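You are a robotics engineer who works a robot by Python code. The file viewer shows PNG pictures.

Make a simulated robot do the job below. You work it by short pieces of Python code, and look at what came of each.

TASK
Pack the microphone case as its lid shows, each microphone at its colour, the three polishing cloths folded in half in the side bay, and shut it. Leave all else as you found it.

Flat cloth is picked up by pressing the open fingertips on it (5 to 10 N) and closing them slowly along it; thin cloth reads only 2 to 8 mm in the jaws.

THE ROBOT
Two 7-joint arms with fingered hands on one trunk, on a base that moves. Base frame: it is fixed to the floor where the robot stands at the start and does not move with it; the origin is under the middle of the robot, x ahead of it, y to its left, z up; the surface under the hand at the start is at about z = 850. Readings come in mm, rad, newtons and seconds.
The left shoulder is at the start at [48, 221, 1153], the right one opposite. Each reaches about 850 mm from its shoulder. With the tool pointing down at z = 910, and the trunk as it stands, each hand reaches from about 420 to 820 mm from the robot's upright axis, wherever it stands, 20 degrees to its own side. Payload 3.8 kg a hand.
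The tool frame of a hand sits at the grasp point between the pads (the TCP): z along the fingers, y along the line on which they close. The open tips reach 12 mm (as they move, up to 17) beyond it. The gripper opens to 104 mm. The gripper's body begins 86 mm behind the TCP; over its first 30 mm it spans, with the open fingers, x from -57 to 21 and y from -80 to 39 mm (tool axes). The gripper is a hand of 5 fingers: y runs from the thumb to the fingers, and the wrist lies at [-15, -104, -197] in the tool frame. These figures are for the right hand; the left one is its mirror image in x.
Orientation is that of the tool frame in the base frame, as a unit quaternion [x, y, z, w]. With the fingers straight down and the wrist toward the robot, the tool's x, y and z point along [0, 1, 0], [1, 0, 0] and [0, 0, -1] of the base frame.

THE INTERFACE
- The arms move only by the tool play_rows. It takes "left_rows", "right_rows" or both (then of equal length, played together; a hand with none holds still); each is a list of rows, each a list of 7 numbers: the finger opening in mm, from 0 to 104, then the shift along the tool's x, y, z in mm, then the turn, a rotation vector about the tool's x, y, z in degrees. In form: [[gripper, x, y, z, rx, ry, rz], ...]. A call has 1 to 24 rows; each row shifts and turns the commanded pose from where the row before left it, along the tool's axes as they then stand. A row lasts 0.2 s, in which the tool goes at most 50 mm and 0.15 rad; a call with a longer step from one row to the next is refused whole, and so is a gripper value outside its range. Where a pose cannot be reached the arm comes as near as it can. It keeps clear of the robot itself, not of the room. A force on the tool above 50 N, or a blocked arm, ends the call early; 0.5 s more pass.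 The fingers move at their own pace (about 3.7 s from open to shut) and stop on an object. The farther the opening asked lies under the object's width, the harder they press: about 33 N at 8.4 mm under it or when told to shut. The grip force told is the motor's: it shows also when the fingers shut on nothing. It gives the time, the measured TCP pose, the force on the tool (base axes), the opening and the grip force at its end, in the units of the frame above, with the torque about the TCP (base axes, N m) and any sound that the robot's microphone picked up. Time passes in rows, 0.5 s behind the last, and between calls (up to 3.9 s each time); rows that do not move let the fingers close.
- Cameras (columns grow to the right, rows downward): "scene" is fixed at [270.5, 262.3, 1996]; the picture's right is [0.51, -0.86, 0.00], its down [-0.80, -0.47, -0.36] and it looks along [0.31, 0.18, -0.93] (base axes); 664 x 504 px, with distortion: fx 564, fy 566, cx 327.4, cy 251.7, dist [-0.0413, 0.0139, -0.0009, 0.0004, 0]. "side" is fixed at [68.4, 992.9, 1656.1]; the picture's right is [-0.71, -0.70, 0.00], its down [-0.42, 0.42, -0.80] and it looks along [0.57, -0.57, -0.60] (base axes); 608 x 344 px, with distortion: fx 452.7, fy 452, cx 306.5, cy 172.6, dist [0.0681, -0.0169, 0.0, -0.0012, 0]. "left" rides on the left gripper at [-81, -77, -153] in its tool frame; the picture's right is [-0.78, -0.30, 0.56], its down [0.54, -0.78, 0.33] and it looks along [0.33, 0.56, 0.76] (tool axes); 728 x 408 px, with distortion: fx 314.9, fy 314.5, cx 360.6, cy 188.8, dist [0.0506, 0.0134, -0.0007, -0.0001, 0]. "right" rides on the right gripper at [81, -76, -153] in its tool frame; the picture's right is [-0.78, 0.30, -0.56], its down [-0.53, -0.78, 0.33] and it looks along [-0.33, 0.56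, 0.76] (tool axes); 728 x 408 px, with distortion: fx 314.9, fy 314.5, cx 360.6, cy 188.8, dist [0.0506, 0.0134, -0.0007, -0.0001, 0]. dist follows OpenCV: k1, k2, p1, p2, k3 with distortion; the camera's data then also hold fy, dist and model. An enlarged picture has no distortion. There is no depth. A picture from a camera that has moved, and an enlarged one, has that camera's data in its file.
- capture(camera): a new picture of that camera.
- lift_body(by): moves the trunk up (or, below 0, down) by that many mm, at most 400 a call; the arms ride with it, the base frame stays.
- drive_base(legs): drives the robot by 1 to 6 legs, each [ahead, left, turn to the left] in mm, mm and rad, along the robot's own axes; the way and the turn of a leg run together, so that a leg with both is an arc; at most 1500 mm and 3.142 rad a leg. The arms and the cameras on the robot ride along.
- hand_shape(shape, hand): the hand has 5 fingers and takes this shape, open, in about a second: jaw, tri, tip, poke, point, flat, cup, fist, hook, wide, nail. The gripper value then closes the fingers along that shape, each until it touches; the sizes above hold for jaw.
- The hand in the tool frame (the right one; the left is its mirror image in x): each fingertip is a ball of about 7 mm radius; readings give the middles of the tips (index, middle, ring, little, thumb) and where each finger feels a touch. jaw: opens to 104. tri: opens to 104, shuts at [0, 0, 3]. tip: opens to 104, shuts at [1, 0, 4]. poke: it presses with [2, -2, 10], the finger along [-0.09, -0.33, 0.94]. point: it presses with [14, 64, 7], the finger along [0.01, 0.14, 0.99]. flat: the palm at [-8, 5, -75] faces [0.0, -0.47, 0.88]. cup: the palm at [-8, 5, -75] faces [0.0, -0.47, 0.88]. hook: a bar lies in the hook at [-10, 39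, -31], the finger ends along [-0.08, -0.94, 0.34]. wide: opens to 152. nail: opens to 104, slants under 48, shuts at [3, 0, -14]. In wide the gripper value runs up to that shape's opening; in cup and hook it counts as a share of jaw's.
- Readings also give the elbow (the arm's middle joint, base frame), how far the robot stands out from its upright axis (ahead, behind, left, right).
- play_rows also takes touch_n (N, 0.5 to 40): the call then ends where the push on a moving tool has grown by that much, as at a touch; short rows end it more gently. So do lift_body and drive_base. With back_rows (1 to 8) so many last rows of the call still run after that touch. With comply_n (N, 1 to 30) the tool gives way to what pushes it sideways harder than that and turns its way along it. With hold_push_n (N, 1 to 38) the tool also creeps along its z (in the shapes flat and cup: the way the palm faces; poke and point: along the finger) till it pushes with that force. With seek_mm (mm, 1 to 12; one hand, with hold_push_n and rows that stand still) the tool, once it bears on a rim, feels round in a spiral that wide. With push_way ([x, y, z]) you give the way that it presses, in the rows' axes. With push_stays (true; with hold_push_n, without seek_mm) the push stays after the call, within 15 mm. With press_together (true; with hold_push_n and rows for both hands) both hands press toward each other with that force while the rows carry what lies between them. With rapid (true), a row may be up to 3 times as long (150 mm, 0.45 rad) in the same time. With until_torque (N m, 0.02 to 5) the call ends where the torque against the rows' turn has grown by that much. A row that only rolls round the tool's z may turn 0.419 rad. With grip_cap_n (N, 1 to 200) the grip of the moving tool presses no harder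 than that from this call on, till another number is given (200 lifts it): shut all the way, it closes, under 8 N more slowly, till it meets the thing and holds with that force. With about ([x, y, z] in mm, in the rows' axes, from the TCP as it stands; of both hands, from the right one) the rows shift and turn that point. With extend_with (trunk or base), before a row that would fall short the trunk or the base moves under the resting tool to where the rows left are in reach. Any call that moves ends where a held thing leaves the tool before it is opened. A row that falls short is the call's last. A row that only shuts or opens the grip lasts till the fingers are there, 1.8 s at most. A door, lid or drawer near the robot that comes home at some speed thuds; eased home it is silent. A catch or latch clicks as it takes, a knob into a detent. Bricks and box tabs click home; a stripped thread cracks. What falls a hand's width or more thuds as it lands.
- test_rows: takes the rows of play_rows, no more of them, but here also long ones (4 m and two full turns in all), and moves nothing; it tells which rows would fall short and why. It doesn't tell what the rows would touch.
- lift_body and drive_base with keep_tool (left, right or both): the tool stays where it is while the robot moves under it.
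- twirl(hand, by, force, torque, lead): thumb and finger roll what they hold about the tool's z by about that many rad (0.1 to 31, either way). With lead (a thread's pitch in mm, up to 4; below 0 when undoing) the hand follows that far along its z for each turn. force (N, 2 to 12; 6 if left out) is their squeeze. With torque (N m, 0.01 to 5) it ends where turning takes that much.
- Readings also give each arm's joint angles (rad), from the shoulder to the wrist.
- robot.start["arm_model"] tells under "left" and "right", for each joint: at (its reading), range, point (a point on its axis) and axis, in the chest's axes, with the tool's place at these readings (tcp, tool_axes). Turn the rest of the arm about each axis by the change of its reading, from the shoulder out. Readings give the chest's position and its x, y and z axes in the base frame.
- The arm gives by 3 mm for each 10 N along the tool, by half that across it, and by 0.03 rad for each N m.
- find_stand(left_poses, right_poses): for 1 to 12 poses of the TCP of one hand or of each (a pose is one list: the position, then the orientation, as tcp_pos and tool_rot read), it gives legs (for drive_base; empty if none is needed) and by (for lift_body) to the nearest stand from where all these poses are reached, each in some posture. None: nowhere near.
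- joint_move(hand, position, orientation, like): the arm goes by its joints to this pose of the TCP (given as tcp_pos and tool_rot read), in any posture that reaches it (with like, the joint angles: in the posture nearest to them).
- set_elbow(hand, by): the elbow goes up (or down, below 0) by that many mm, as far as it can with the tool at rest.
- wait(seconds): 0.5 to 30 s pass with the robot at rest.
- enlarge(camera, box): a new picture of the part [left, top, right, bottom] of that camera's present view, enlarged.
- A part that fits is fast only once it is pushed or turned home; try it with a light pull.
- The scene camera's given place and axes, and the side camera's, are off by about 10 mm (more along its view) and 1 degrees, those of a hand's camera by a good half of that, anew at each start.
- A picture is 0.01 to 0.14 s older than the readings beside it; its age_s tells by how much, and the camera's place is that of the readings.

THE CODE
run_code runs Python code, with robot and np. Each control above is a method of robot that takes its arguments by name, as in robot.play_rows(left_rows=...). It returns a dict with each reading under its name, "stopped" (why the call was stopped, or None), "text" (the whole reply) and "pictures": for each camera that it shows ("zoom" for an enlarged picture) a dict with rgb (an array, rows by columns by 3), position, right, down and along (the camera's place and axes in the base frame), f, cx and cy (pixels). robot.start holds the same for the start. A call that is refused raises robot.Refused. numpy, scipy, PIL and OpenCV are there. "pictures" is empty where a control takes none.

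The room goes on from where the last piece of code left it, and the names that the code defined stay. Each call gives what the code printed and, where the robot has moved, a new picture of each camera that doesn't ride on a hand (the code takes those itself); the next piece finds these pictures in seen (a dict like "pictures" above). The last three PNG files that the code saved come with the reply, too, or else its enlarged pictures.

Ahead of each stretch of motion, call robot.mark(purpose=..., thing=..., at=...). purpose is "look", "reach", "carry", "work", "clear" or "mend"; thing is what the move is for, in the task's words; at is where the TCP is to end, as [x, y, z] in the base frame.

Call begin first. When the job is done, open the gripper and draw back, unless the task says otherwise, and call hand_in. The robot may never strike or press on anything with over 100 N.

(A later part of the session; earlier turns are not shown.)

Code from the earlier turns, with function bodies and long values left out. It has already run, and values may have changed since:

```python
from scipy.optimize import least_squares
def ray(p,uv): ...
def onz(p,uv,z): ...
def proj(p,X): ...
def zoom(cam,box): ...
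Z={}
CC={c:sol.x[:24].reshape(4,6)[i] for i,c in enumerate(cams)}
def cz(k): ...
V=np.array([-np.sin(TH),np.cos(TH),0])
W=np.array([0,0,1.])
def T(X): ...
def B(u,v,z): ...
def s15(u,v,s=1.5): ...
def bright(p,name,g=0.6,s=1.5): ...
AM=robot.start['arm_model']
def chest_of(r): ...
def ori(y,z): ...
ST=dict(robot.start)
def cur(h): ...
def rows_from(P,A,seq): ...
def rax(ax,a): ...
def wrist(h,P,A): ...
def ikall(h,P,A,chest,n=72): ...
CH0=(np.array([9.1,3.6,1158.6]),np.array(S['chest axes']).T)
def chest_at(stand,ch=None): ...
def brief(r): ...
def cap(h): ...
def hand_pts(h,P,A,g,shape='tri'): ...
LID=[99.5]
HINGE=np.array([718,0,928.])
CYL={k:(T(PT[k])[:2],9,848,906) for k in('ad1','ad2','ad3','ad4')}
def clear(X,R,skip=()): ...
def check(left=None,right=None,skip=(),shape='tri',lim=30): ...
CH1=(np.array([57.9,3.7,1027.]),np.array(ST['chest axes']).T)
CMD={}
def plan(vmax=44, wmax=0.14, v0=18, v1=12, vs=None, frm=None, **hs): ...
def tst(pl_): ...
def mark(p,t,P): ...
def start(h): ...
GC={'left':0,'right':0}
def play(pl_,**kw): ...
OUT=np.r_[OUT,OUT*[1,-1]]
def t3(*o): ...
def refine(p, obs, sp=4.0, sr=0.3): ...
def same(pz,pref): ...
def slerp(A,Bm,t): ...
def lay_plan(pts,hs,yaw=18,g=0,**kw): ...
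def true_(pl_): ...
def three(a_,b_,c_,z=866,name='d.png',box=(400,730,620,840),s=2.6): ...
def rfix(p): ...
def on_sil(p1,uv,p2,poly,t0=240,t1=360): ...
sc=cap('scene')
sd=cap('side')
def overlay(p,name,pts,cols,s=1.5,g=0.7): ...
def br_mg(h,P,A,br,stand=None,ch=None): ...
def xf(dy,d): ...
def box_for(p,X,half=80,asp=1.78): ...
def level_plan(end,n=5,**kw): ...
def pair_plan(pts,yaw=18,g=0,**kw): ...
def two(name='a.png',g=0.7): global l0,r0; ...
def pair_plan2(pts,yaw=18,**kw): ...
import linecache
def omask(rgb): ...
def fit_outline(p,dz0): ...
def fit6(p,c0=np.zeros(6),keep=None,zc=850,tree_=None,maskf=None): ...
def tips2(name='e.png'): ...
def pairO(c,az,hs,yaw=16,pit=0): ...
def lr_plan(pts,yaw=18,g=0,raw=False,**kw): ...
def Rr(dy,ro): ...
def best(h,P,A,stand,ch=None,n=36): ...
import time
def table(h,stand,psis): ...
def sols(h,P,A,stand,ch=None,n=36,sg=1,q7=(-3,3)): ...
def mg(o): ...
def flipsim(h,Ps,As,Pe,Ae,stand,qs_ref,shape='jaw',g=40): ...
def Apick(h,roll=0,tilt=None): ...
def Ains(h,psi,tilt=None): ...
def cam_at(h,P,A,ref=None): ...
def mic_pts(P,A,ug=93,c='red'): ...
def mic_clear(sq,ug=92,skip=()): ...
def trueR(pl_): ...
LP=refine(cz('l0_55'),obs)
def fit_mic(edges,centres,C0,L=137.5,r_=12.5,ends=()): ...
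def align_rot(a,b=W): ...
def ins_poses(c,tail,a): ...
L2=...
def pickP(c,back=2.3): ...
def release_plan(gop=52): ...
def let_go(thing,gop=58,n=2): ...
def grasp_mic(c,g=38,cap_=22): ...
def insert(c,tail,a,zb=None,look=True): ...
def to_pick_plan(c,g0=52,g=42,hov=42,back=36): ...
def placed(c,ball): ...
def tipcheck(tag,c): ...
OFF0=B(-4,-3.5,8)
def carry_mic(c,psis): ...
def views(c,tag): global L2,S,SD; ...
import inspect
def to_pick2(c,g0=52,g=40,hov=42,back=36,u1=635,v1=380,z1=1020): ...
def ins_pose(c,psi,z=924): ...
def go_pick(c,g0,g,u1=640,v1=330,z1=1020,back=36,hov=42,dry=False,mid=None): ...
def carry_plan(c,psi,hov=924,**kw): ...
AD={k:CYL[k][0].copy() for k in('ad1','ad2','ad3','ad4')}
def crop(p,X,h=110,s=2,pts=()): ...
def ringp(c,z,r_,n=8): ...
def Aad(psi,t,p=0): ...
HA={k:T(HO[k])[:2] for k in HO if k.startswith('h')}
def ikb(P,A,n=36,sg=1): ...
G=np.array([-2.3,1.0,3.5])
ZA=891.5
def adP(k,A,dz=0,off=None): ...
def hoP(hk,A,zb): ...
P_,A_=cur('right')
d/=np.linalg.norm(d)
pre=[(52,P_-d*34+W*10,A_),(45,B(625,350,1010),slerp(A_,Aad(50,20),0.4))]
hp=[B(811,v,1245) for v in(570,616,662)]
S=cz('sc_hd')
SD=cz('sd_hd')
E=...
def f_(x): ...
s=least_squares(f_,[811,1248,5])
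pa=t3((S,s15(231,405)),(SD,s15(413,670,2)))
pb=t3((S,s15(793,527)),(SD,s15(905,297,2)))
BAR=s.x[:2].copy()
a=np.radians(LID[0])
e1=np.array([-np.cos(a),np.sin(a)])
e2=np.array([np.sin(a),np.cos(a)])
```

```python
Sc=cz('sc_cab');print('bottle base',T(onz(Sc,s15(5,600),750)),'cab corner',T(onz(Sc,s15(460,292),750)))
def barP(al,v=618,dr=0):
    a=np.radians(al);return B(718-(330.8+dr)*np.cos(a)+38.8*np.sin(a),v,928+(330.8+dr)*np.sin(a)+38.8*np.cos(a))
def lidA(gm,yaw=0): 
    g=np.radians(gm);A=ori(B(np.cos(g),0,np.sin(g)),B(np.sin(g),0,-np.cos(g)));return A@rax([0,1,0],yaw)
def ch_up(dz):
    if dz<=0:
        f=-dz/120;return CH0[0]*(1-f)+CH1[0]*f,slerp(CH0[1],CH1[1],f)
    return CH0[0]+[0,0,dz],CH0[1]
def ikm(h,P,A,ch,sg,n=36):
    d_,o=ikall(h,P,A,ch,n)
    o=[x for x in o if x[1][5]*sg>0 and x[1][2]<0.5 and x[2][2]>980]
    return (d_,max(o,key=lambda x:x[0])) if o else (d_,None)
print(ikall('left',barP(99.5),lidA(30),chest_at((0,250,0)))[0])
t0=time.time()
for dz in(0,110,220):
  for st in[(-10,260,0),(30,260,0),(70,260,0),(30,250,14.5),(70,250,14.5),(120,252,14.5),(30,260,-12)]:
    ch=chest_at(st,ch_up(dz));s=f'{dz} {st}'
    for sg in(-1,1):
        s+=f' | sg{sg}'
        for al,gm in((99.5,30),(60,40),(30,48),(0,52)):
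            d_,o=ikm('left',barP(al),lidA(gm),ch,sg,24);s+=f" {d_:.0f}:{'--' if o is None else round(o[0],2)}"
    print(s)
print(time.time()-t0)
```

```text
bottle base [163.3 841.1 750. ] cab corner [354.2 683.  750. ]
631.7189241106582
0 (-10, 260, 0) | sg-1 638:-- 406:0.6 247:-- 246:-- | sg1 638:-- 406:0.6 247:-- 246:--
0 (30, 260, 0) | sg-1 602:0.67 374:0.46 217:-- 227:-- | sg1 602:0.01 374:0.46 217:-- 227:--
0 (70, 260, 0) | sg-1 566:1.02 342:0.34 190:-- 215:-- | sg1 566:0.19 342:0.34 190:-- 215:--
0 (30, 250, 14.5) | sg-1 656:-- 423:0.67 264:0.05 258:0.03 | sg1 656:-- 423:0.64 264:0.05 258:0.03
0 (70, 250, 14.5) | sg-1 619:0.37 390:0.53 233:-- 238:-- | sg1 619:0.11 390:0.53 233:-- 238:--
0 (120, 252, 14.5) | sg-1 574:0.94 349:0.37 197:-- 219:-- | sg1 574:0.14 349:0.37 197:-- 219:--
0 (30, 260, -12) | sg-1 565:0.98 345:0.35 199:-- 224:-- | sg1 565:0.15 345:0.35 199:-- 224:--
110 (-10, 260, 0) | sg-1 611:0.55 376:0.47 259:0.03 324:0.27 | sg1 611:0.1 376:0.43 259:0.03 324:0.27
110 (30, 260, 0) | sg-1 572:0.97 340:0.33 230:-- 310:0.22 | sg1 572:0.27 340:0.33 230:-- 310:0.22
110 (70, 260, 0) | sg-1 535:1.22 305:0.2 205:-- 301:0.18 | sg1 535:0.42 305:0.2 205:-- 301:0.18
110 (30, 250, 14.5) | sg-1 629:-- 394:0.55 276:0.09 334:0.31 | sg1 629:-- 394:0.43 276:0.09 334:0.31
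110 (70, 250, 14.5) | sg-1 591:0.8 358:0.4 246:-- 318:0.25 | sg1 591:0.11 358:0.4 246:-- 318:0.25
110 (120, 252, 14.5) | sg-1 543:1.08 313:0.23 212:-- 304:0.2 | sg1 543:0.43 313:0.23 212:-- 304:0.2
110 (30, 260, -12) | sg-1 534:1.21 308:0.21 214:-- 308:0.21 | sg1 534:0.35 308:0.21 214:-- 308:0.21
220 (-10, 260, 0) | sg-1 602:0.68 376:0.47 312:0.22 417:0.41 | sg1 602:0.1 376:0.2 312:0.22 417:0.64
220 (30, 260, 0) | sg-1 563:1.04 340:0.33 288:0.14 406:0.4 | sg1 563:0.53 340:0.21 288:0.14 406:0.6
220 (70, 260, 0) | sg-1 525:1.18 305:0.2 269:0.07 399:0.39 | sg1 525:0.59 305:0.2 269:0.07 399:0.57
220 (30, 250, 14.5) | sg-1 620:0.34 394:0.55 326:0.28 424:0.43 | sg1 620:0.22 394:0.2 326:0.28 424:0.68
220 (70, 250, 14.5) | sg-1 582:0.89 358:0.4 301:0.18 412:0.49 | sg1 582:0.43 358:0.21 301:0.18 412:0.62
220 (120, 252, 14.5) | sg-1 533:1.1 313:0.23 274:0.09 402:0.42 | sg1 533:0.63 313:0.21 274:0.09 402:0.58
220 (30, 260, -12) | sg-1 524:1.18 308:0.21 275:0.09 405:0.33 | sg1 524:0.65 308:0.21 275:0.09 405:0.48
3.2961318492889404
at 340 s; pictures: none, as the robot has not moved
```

```python
def test_ch(ch,**hs):
    cp,cA=chest_of(ST);k={}
    for h,seq in hs.items():
        k[h+'_rows']=rows_from(*cur(h),[(g,cp+cA@ch[1].T@(P-ch[0]),cA@ch[1].T@A) for g,P,A in seq])
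    r=robot.test_rows(**k);return ' | '.join(l for l in r['text'].split('\n') if 'fingertips at the last' not in l)
PSI={'ad2':(70,20),'ad4':(88,20),'ad1':(18,28),'ad3':(40,12)}
for st,dz in(((120,252,14.5),0),((50,234,14.5),0),((50,234,14.5),-60),((50,234,14.5),60)):
    ch=chest_at(st,ch_up(dz));print(st,dz)
    for k,hk in(('ad2','h1'),('ad4','h2'),('ad1','h3'),('ad3','h4')):
        A2=Aad(*PSI[k]);s=''
        d_,o=ikm('right',adP(k,A2),A2,ch,1);s+=f"  pick {d_:.0f} {'--' if o is None else o[0]:.2}"
        for psi in(75,90,105):
            Ai=Aad(psi,PSI[k][1]);d_,o=ikm('right',hoP(hk,Ai,892),Ai,ch,1)
            sq=[(45,B(600,330,1030),slerp(cur('right')[1],A2,0.5)),(40,adP(k,A2,60),A2),(40,adP(k,A2),A2),(0,adP(k,A2,70),A2),(0,B(510,400,1000),slerp(A2,Ai,0.8)),(0,hoP(hk,Ai,935),Ai),(0,hoP(hk,Ai,892),Ai)]
            tx=test_ch(ch,right=sq);s+=f" | {psi}: {d_:.0f} {'--' if o is None else o[0]:.2} "+('ok' if 'every' in tx else tx[28:95])
        print(k,hk,s)
```

```text
(120, 252, 14.5) 0
ad2 h1   pick 344 0.35 | 75: 522 0.05 ok | 90: 498 0.17 ok | 105: 483 0.28 ok
ad4 h2   pick 506 0.65 | 75: 472 0.23 ok | 90: 448 0.34 ok | 105: 434 0.45 ok
ad1 h3   pick 519 0.56 | 75: 398 0.41 ok | 90: 378 0.48 ok | 105: 370 0.45 ok
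ad3 h4   pick 291 0.15 | 75: 398 0.41 ok | 90: 375 0.47 ok | 105: 360 0.41 ok
(50, 234, 14.5) 0
ad2 h1   pick 410 0.56 | 75: 561 0.029 ok | 90: 539 0.16 ok | 105: 528 0.26 ok
ad4 h2   pick 575 0.67 | 75: 512 0.23 ok | 90: 492 0.35 ok | 105: 482 0.45 ok
ad1 h3   pick 589 0.61 | 75: 441 0.47 ok | 90: 425 0.56 ok | 105: 422 0.62 ok
ad3 h4   pick 342 0.34 | 75: 443 0.46 ok | 90: 423 0.57 ok | 105: 411 0.62 ok
(50, 234, 14.5) -60
ad2 h1   pick 381 0.49 | 75: 548 0.043 ok | 90: 526 0.17 ok | 105: 513 0.27 ok
ad4 h2   pick 548 0.77 | 75: 499 0.24 ok | 90: 478 0.35 ok | 105: 466 0.45 ok
ad1 h3   pick 560 0.67 | 75: 425 0.47 ok | 90: 408 0.6 ok | 105: 404 0.59 ok
ad3 h4   pick 319 0.25 | 75: 431 0.45 ok | 90: 410 0.58 ok | 105: 397 0.56 ok
(50, 234, 14.5) 60
ad2 h1   pick 424 0.44 | 75: 567 0.018 ok | 90: 546 0.15 ok | 105: 534 0.25 ok
ad4 h2   pick 585 0.63 | 75: 518 0.23 ok | 90: 498 0.34 ok | 105: 488 0.44 ok
ad1 h3   pick 601 0.64 | 75: 450 0.44 ok | 90: 435 0.47 ok | 105: 432 0.48 ok
ad3 h4   pick 357 0.36 | 75: 450 0.44 ok | 90: 430 0.58 ok | 105: 418 0.62 ok
at 340 s; pictures: scene, side
```

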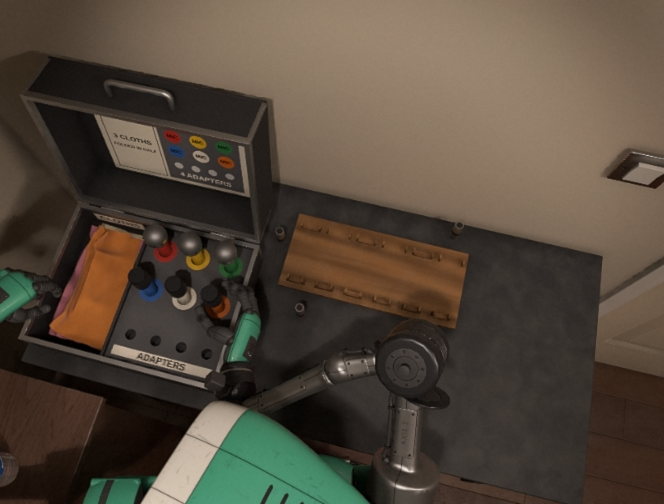

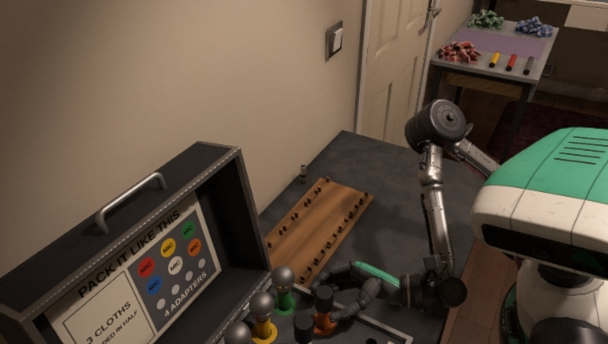

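```python
def gam(al,g0=28,g1=52): return g0+(g1-g0)*(99.5-al)/99.5
for st in((120,252,14.5),(80,250,14.5),(50,245,14.5),(20,255,5),(0,260,0)):
  for dz in(150,215):
    ch=chest_at(st,ch_up(dz))
    sq=[(30,B(560,700,1250),lidA(30)),(30,barP(99.5,dr=40),lidA(28))]+[(10,barP(al),lidA(gam(al))) for al in np.linspace(99.5,0,11)]+[(30,barP(0,dr=50),lidA(52))]
    print(st,dz,test_ch(ch,left=sq)[:260])
```

```text
(120, 252, 14.5) 150 left hand would fall short: row 9, 10, 11, 12, 13 (row 9: joint 4 at its end (1 is at the shoulder); short by 33.0 mm and 0.017 rad; another posture of the arm reaches the last pose; with extend_with the robot looks for a place from which the rows are in reach
(120, 252, 14.5) 215 every row is in reach
(80, 250, 14.5) 150 every row is in reach
(80, 250, 14.5) 215 every row is in reach
(50, 245, 14.5) 150 every row is in reach
(50, 245, 14.5) 215 every row is in reach
(20, 255, 5) 150 every row is in reach
(20, 255, 5) 215 every row is in reach
(0, 260, 0) 150 every row is in reach
(0, 260, 0) 215 every row is in reach
at 340 s; pictures: scene, side
```

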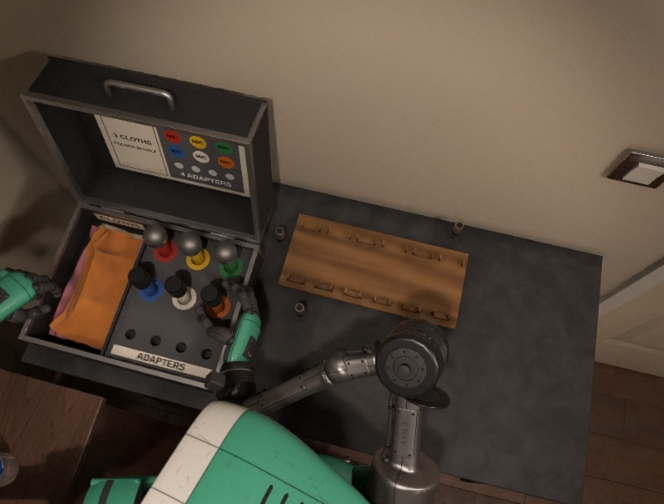

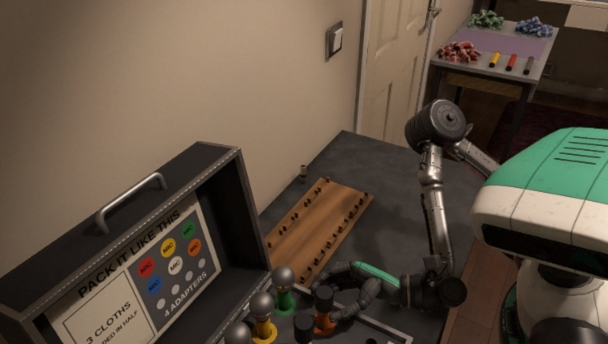

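```python
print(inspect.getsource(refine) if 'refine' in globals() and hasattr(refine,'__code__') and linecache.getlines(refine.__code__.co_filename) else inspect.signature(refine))
l1=cap('left');print(T(l1['position']),T(LP['position']))
for dz in(0,60,120):
    q=dict(l1);q['position']=LP['position']+W*dz
    for k in('right','down','along'): q[k]=LP[k]
    print(dz,{k:proj(q,B(*HA[k],915.4)).round().tolist() for k in HA},'bottom at 925',proj(q,B(*HA['h4'],925)).round())
    Ai=Aad(95,20);P=hoP('h1',Ai,922)-OFF0
    for hk in HA:
        P=hoP(hk,Ai,922)-OFF0;X,R_=hand_pts('right',P,Ai,19,'jaw');o=q['position'];tg=B(*HA[hk],925);d=(tg-o)/np.linalg.norm(tg-o)
        print('   ',hk,'ray clearance',(np.linalg.norm(np.cross(X-o,d),axis=1)-R_).min().round(),'elev',np.degrees(np.arcsin(-d[2])).round())
```

```text
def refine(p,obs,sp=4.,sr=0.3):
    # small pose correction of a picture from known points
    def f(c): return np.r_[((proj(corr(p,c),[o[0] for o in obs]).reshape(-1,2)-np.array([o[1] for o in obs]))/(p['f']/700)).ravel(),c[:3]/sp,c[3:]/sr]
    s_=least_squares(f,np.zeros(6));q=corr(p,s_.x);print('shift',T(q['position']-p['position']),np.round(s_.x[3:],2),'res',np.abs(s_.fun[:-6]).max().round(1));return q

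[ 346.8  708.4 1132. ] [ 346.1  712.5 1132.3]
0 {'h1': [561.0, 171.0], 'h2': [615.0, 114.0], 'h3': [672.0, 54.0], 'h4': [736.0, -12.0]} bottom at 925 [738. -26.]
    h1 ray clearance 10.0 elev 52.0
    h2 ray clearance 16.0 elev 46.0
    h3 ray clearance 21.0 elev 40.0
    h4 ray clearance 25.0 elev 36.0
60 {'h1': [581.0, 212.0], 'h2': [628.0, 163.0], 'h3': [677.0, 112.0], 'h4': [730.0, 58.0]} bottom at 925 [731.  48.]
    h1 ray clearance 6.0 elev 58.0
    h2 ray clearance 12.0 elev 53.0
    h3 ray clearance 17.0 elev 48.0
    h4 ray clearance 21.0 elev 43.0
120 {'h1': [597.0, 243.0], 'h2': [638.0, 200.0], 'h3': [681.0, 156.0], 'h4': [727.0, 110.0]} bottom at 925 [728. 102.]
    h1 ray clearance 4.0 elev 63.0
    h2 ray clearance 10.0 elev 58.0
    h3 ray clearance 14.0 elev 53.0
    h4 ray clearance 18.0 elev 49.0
at 340 s; pictures: none, as the robot has not moved
```

```python
P_,A_=cur('right')
mark('clear','orange microphone',P_+W*120)
r=robot.lift_body(by=120,keep_tool='left');CMD.clear();brief(r)
print(T(chest_of(ST)[0]),chest_of(ST)[1][:,2].round(3)*100,ST['trunk travel left (down, up)'])
bright(cap('left'),'a.png',0.6)
```

```text
t=342.4 stopped=None
 left: T=[ 482.6  738.8 1004.5] w=18.2 gf=0.1 F=[-0.2 -0.6 -1. ] q=[1.621, 1.712, -1.456, 1.894, 2.112, -0.815, -0.675] E=[  23.5  759.2 1158.1]
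 right: T=[ 569.3  458.  1106.2] w=52.1 gf=0.1 F=[-0.6 -0.2 -0.7] q=[2.117, 0.264, -1.941, 2.194, -2.756, 1.648, 0.246] E=[ 492.6   69.5 1260.1]
[ 125.9  254.4 1159. ] [11.5  6.8 99.1] [-231.0, 226.0]
at 342 s; pictures: scene, side, a.png
```

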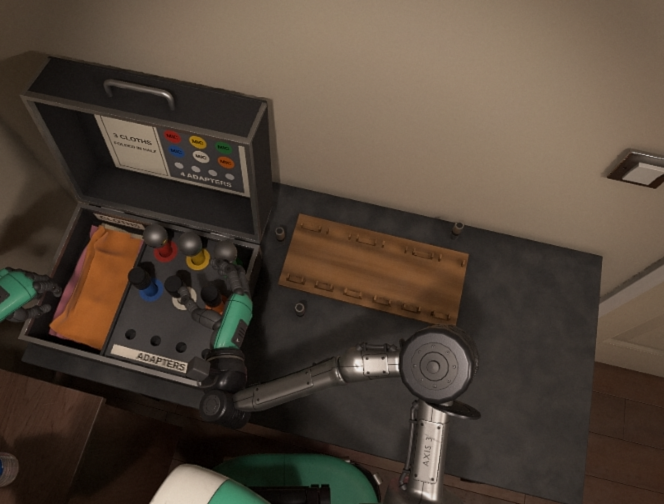

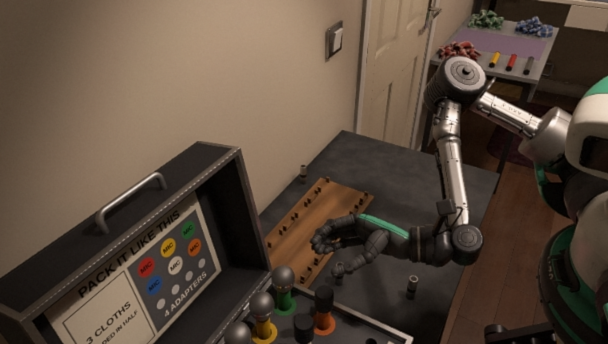

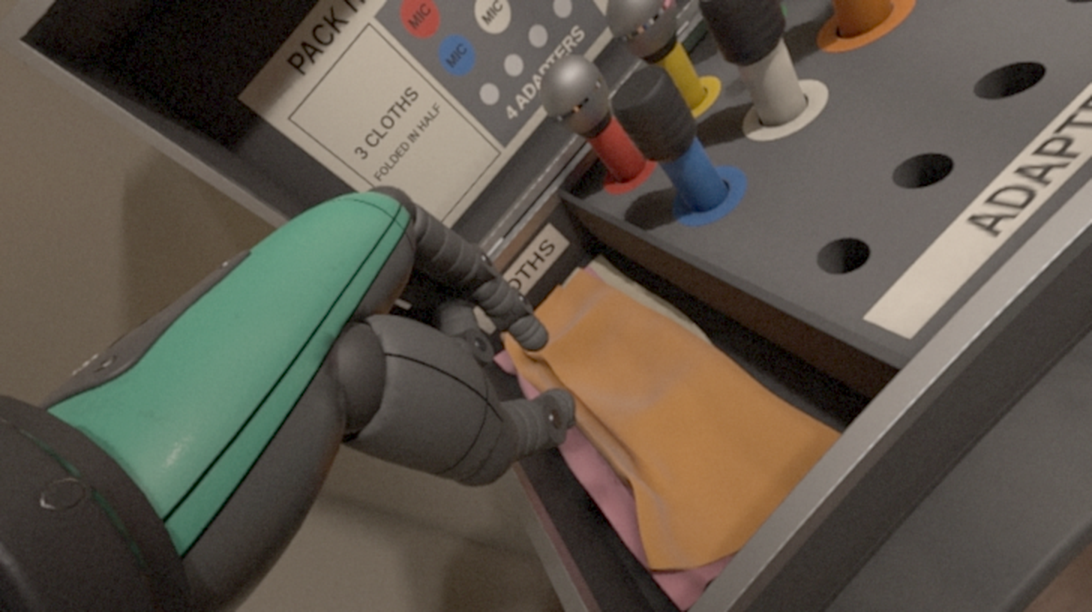

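```python
CHN=chest_of(ST);OFFR=OFF0
P_,A_=cur('right');A2=Aad(72,20);Ph=adP('ad2',A2,34)
wp=[(46,B(600,385,1065),slerp(A_,A2,0.45)),(42,Ph+B(-2,8,42),slerp(A_,A2,0.93)),(40,Ph,A2)]
pl=plan(vmax=44,wmax=0.14,v0=12,v1=8,right=wp,vs=[44,36,20])
k=check(right=trueR(pl)['right'],shape='jaw',lim=25);print(k)
def adcheck(tag,k):
    global S,SD,RR
    P_,A_=cur('right');ft=[P_+A_@np.array(x)-OFFR for x in ST['right_fingertips']];X=B(*AD[k],915)
    Z['sd_'+tag]=zoom('side',box_for(sd,X,32,1.76));Z['sc_'+tag]=zoom('scene',box_for(sc,X,42,1.32));Z['r0_'+tag]=cap('right')
    S=cz('sc_'+tag);SD=cz('sd_'+tag);ft.append(B(*AD[k],905))
    overlay(SD,'b.png',ft,['cyan']*5+['red'],s=2);overlay(S,'a.png',ft,['cyan']*5+['red'],s=1.5);bright(Z['r0_'+tag],'c.png',0.7)
if tst(pl):
    mark('reach','adapter',adP('ad2',A2))
    r=play(pl);adcheck('a2','ad2')
```

```text
{'r:ad2': (17, 9)}
10 rows: every row is in reach
t=344.9 stopped=None
 left: T=[ 482.7  739.  1006. ] w=18.2 gf=0.0 F=[ 0.  -0.2 -0.8] q=[1.623, 1.714, -1.452, 1.894, 2.11, -0.819, -0.672] E=[  23.5  759.2 1158.1]
 right: T=[608.3 306.1 938.3] w=39.5 gf=0.1 F=[ 0.2  0.2 -0.1] q=[2.21, 0.616, -2.176, 2.183, -2.162, 1.211, -0.728] E=[ 479.3  -35.7 1261. ]
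  err right [-0.8 -0.4  0.7] 0.2
["right joints allow a turn about the tool's z of: [4.712, -1.571]"]
at 345 s; pictures: scene, side, b.png, a.png, c.png
```

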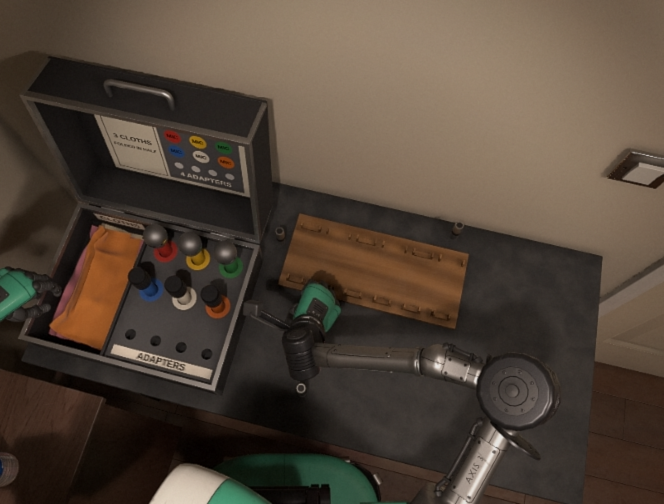

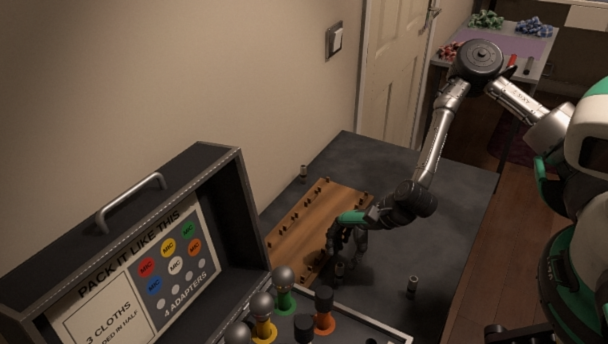

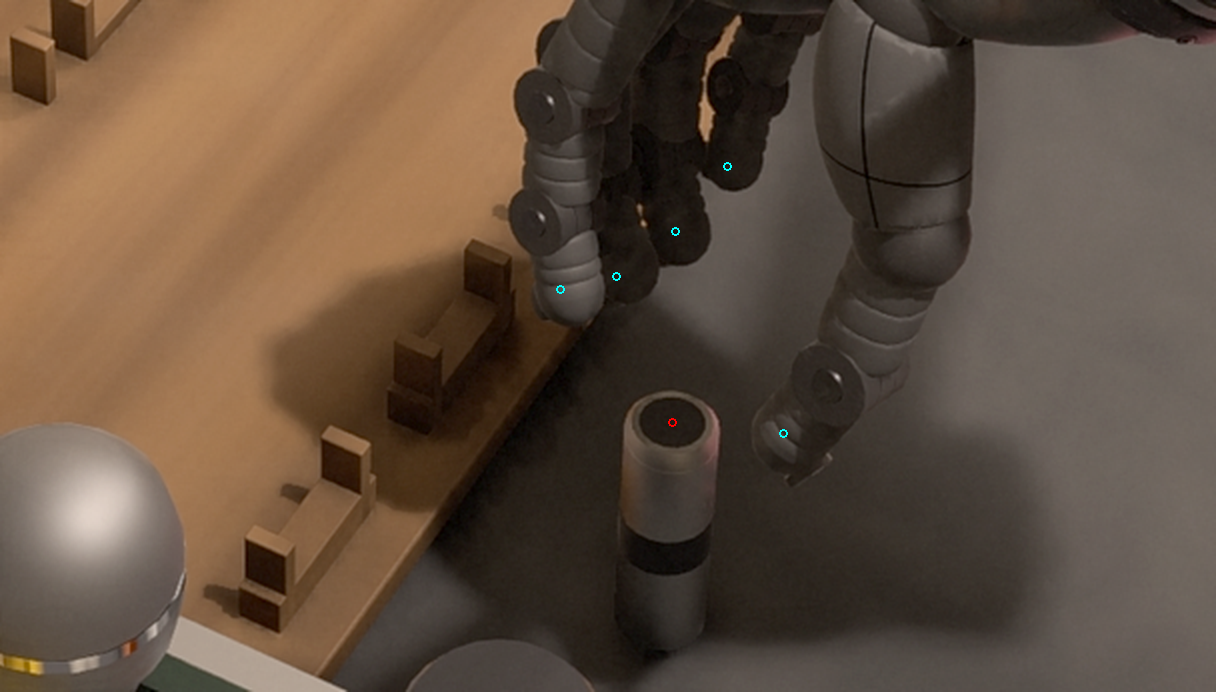

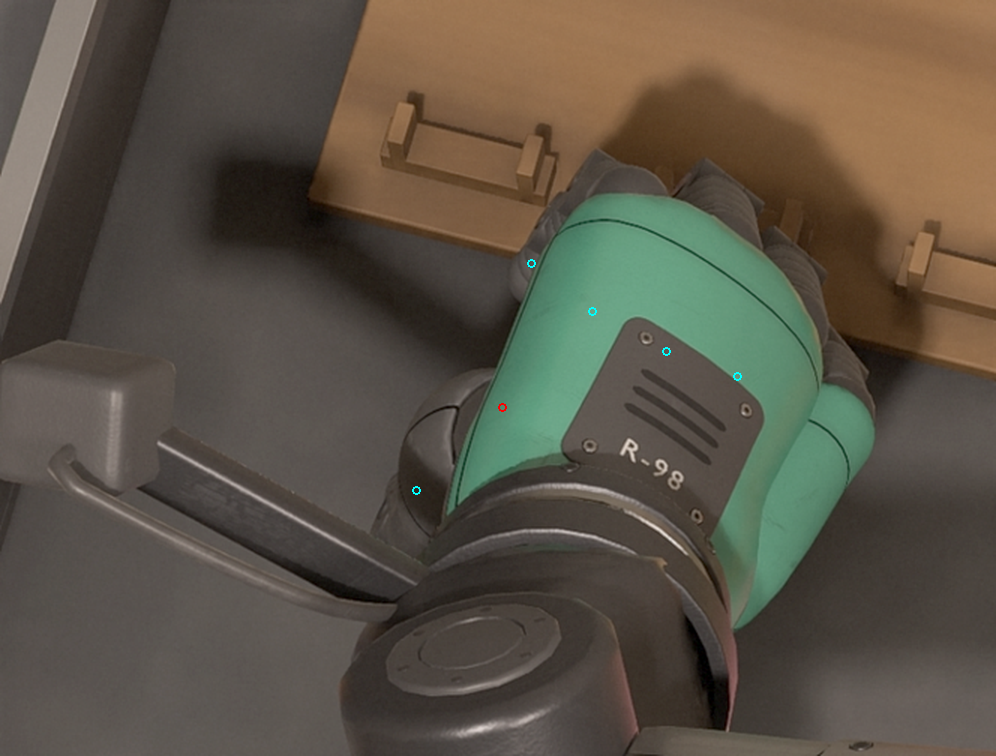

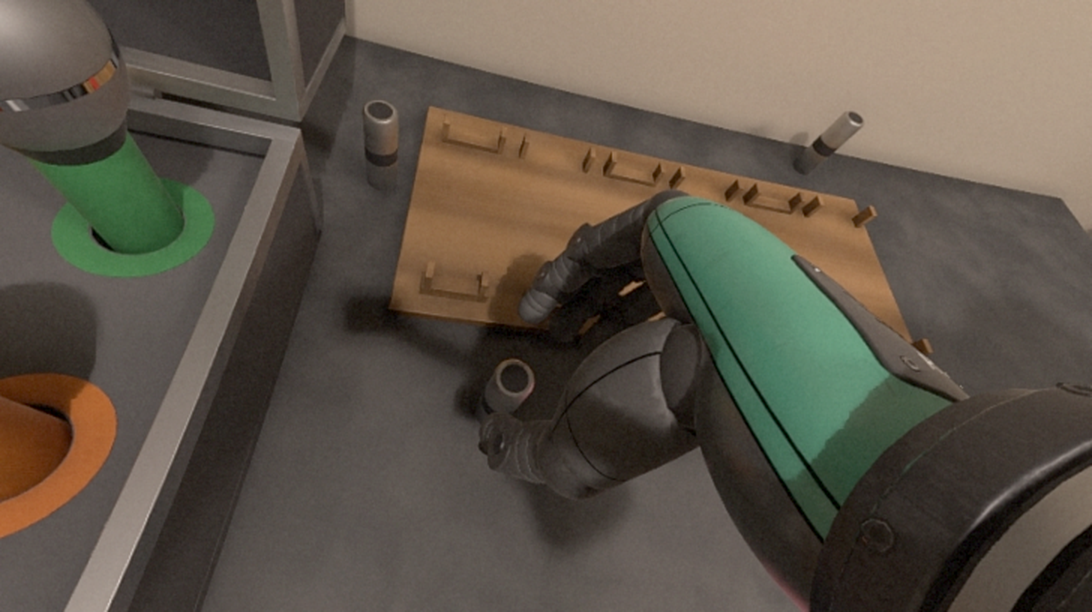

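```python
P_,A_=cur('right');ft=[P_+A_@np.array(x) for x in ST['right_fingertips']]
Z['r0_z']=zoom('right',[280,170,440,330]);Rz=Z['r0_z'];Rc=cz('r0_z')
print(CC['right'],Rz['rgb'].shape)
for p,nm in((Rz,'a.png'),(Rc,'b.png')): overlay(p,nm,ft+[B(*AD['ad2'],905)+OFF0],['cyan']*5+['red'],g=0.5)
```

```text
[-0.1 -0.1 -0.4 -0.1 -0.4 -1. ] (409, 728, 3)
at 345 s; pictures: a.png, b.png
```

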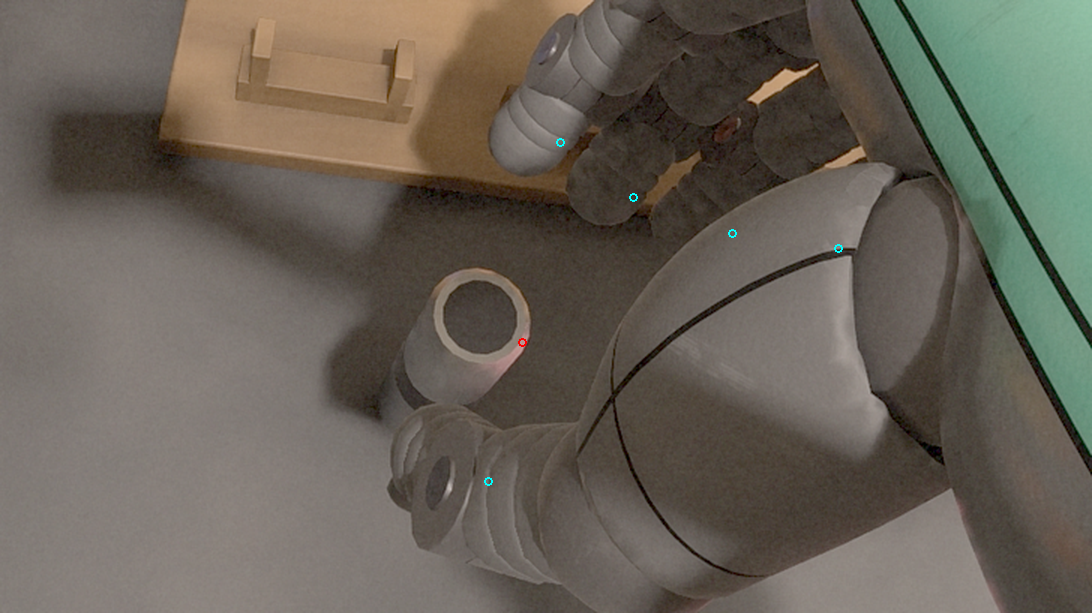

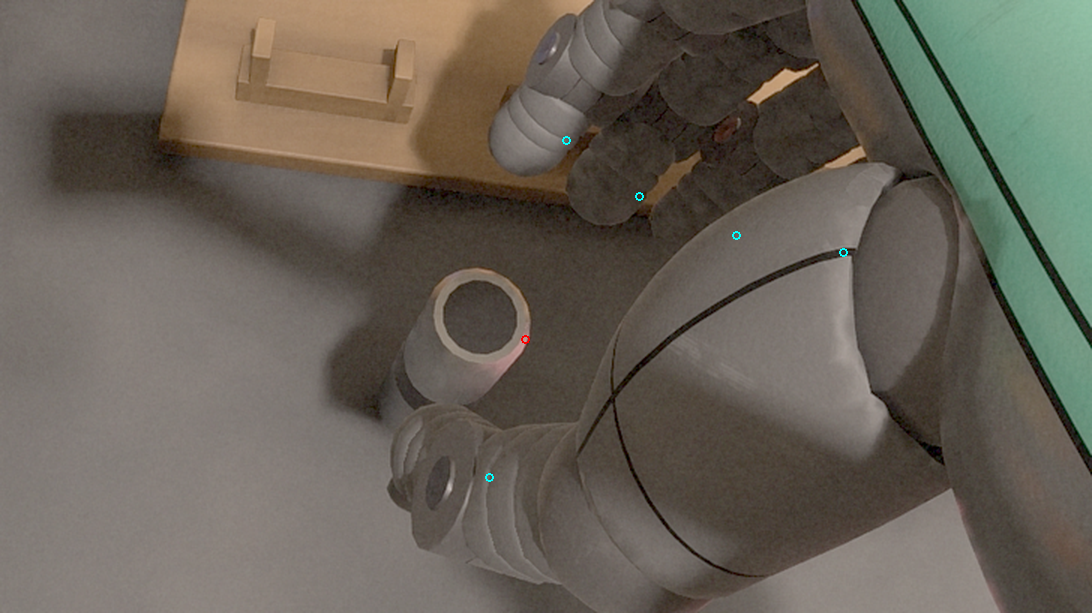

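```python
q=refine(Rc,[(ft[0],s15(525,139)),(ft[1],s15(605,187)),(ft[4],s15(431,446))],sp=8,sr=0.8)
RT=(A_.T@(q['position']-P_),{k:A_.T@q[k] for k in('right','down','along')});print(RT[0])
def rcam(p,off=0):
    P_,A_=cur('right');q=dict(p);q['position']=P_+A_@RT[0]-off
    for k in RT[1]: q[k]=A_@RT[1][k]
    return q
X=onz(rcam(Rz),s15(481,315),913);print('told - true',T(X-B(*AD['ad2'],905)))
```

```text
shift [ -6.4 -12.3  10.7] [ 0.4 -2.2 -1.4] res 3.7
[  72.6  -79.2 -167.7]
told - true [-2.6 -2.4  8. ]
at 345 s; pictures: none, as the robot has not moved
```

```python
OFFR=B(-2.6,-2.5,8)
def grip_ad(k,A,g=40,cap_=12):
    P=adP(k,A,0,OFFR);mark('reach','adapter',P)
    pl=plan(vmax=14,v0=8,v1=5,right=[(g,P,A)])
    if not tst(pl): return None
    r=play(pl)
    if r['stopped'] or np.linalg.norm(r['right_wrist_force'])>3: print('touch!');return r
    r=robot.play_rows(right_rows=[[0,0,0,0,0,0,0]]*2,grip_cap_n=cap_);GC['right']=0;brief(r);print(r['right_fingertips'],r.get('right_touch'));return r
r=grip_ad('ad2',A2,34)
Z['sd_a2g']=zoom('side',box_for(sd,B(*AD['ad2'],890),32,1.76));SD=cz('sd_a2g')
overlay(SD,'b.png',ringp(AD['ad2'],848,9.5)+ringp(AD['ad2'],905,8),['cyan']*18,s=2,g=0.55)
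Z['r0_a2g']=zoom('right',[280,170,440,330]);bright(Z['r0_a2g'],'a.png',0.5)
```

```text
4 rows: every row is in reach
t=346.2 stopped=None
 left: T=[ 482.8  739.  1005.9] w=18.2 gf=0.1 F=[-0.2 -0.3 -0.5] q=[1.623, 1.714, -1.452, 1.894, 2.11, -0.819, -0.672] E=[  23.5  759.2 1158.1]
 right: T=[610.6 307.7 903.3] w=35.3 gf=0.1 F=[-0.2 -0.2 -0.3] q=[2.128, 0.583, -2.211, 2.152, -2.258, 1.196, -0.668] E=[ 489.5  -25.1 1243. ]
  err right [ 0.1  0.2 -0.3] 0.4
["right joints allow a turn about the tool's z of: [4.712, -1.92]"]
t=348.3 stopped=None
 left: T=[ 482.7  738.8 1006. ] w=18.2 gf=0.1 F=[-0.2 -0.4 -1. ] q=[1.623, 1.714, -1.452, 1.894, 2.11, -0.819, -0.672] E=[  23.5  759.2 1158.1]
 right: T=[610.4 307.8 903.8] w=8.4 gf=11.8 F=[ 0.3 -0.5  0.6] q=[2.129, 0.586, -2.211, 2.154, -2.26, 1.19, -0.675] E=[ 488.2  -26.7 1243. ]
[[5.8, 10.6, 4.0], [-10.7, 9.6, 4.9], [-27.5, 3.8, -0.2], [-42.4, 6.1, -11.8], [0.4, -14.0, 3.7]] [[3.5, 7.1, 4.1], [-8.1, 6.3, 7.0], None, None, [-0.3, -9.7, 3.0]]
at 348 s; pictures: scene, side, b.png, a.png
```

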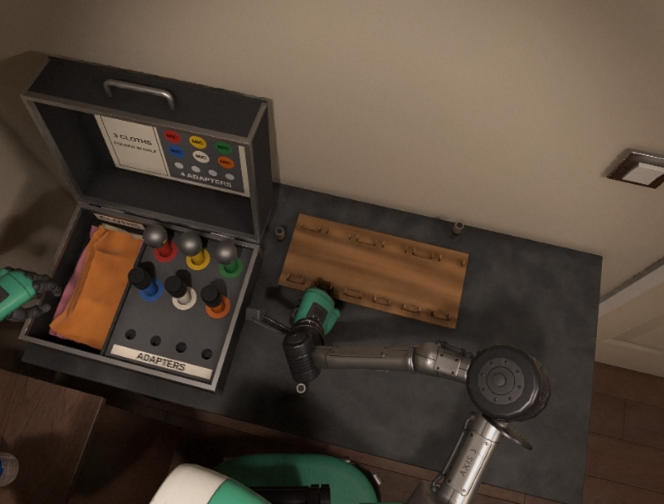

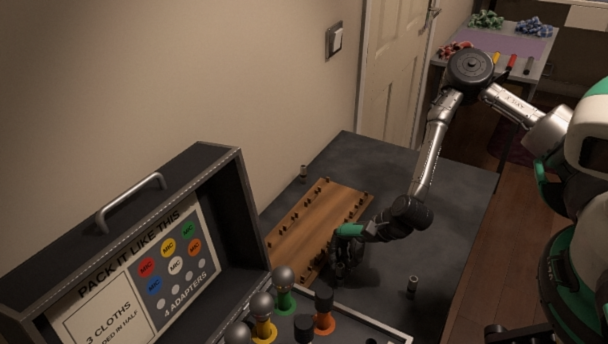

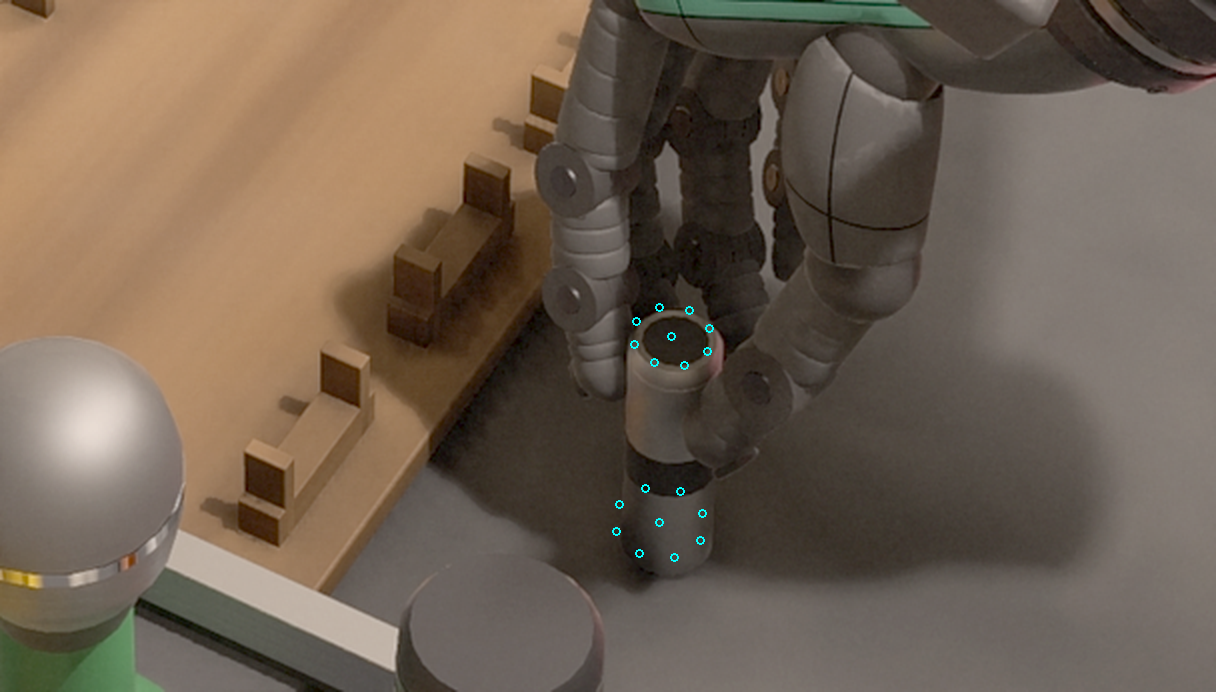

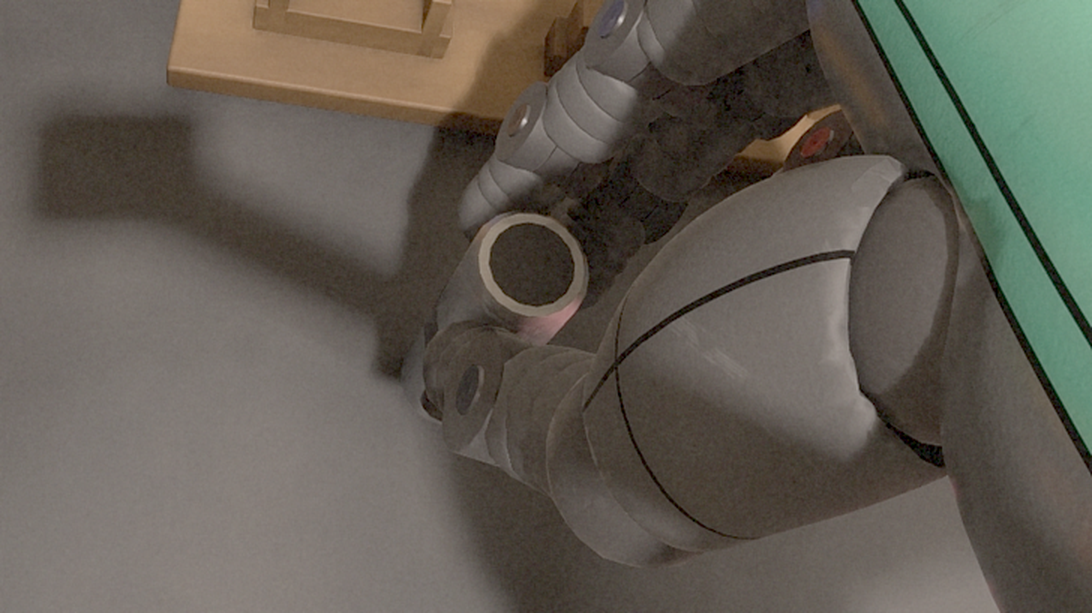

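```python
G=np.array([-2.0,-1.2,3.5])
def ad_clear(sq,t,skip=()):
    best={}
    for i,(g,P_,A_) in enumerate(sq):
        a=A_@Aad(0,t).T@W;C=P_-OFFR+A_@G
        for k,v_ in clear(C+np.outer(np.linspace(-38,4,5),a),np.full(5,10.),skip).items():
            if v_<best.get(k,(25,))[0]: best[k]=(round(float(v_)),i)
    return best
def ad_carry(k,hk,psi,t,vias,dry=False,zb=922):
    CYL.pop(k,None);P_,A_=cur('right');Ai=Aad(psi,t);Pe=hoP(hk,Ai,zb)-OFF0+OFFH
    wp=[(0,P_+W*22,A_)]+[(0,p,slerp(A_,Ai,f)) for p,f in vias]+[(0,Pe+B(0,-22,10),Ai),(0,Pe,Ai)]
    pl=plan(vmax=40,wmax=0.13,v0=8,v1=7,right=wp,vs=[22]+[40]*len(vias)+[26,14])
    ok=tst({'right':pl['right']+[(0,Pe-W*30,Ai)]})
    k1=check(right=trueR(pl)['right'][1:],left=[start('left')]*(len(pl['right'])-1),shape='jaw',lim=25);k2=ad_clear(pl['right'][1:],t);print(k1,k2)
    if dry or not ok or min([v[0] for v in list(k1.values())+list(k2.values())]+[99])<2: return None
    mark('carry','adapter',Pe-W*28);r=play(pl);print(r['right_fingertips'],r.get('right_touch'));return r
def ad_views(tag,hk):
    global L2,S,SD,RR
    X=B(*HA[hk],935)
    Z['l0_'+tag]=zoom('left',box_for(l1,X,60,1.3));Z['sc_'+tag]=zoom('scene',box_for(sc,X,42,1.32));Z['r0_'+tag]=zoom('right',[260,180,420,340])
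    L2=same(Z['l0_'+tag],LP);S=cz('sc_'+tag);RR=rcam(Z['r0_'+tag],OFFH)
    pts=[B(*HA[h],915.4) for h in HA]+[B(*HA[hk],z) for z in(922,979)]
    overlay(L2,'a.png',pts,['red']*4+['cyan']*2,g=0.55);overlay(S,'b.png',pts,['red']*4+['cyan']*2,g=0.55);overlay(RR,'c.png',pts,['red']*4+['cyan']*2,g=0.55)
OFFH=OFFR.copy();l1=cap('left')
r=ad_carry('ad2','h1',100,20,[(B(560,335,980),0.35),(B(478,450,1000),0.9)])
if r is not None: ad_views('h1','h1')
```

```text
15 rows: every row is in reach
{'self': (50, 12)} {'foam': (2, 12), 'rimR': (11, 5), 'div': (22, 12)}
t=351.8 stopped=None
 left: T=[ 482.6  738.9 1005.9] w=18.2 gf=0.0 F=[ 0.2 -0.2 -0.8] q=[1.623, 1.714, -1.45, 1.894, 2.11, -0.82, -0.672] E=[  23.5  759.2 1158.1]
 right: T=[476.1 610.7 977.4] w=8.4 gf=11.8 F=[-0.2 -0.5 -1. ] q=[1.93, -0.178, -1.731, 1.515, -2.068, 1.262, -1.101] E=[ 467.4  197.3 1210.9]
  err right [ 0.3 -0.8 -0.1] 0.2
["right joints allow a turn about the tool's z of: [0.698, -1.222]"]
[[7.2, 11.2, 3.9], [-11.6, 10.3, 3.9], [-27.5, 3.8, -0.2], [-42.4, 6.1, -11.8], [0.3, -14.3, 3.0]] [[4.9, 7.1, 3.0], [-8.7, 6.5, 4.5], None, None, [0.2, -9.1, 2.6]]
at 352 s; pictures: scene, side, a.png, b.png, c.png
```

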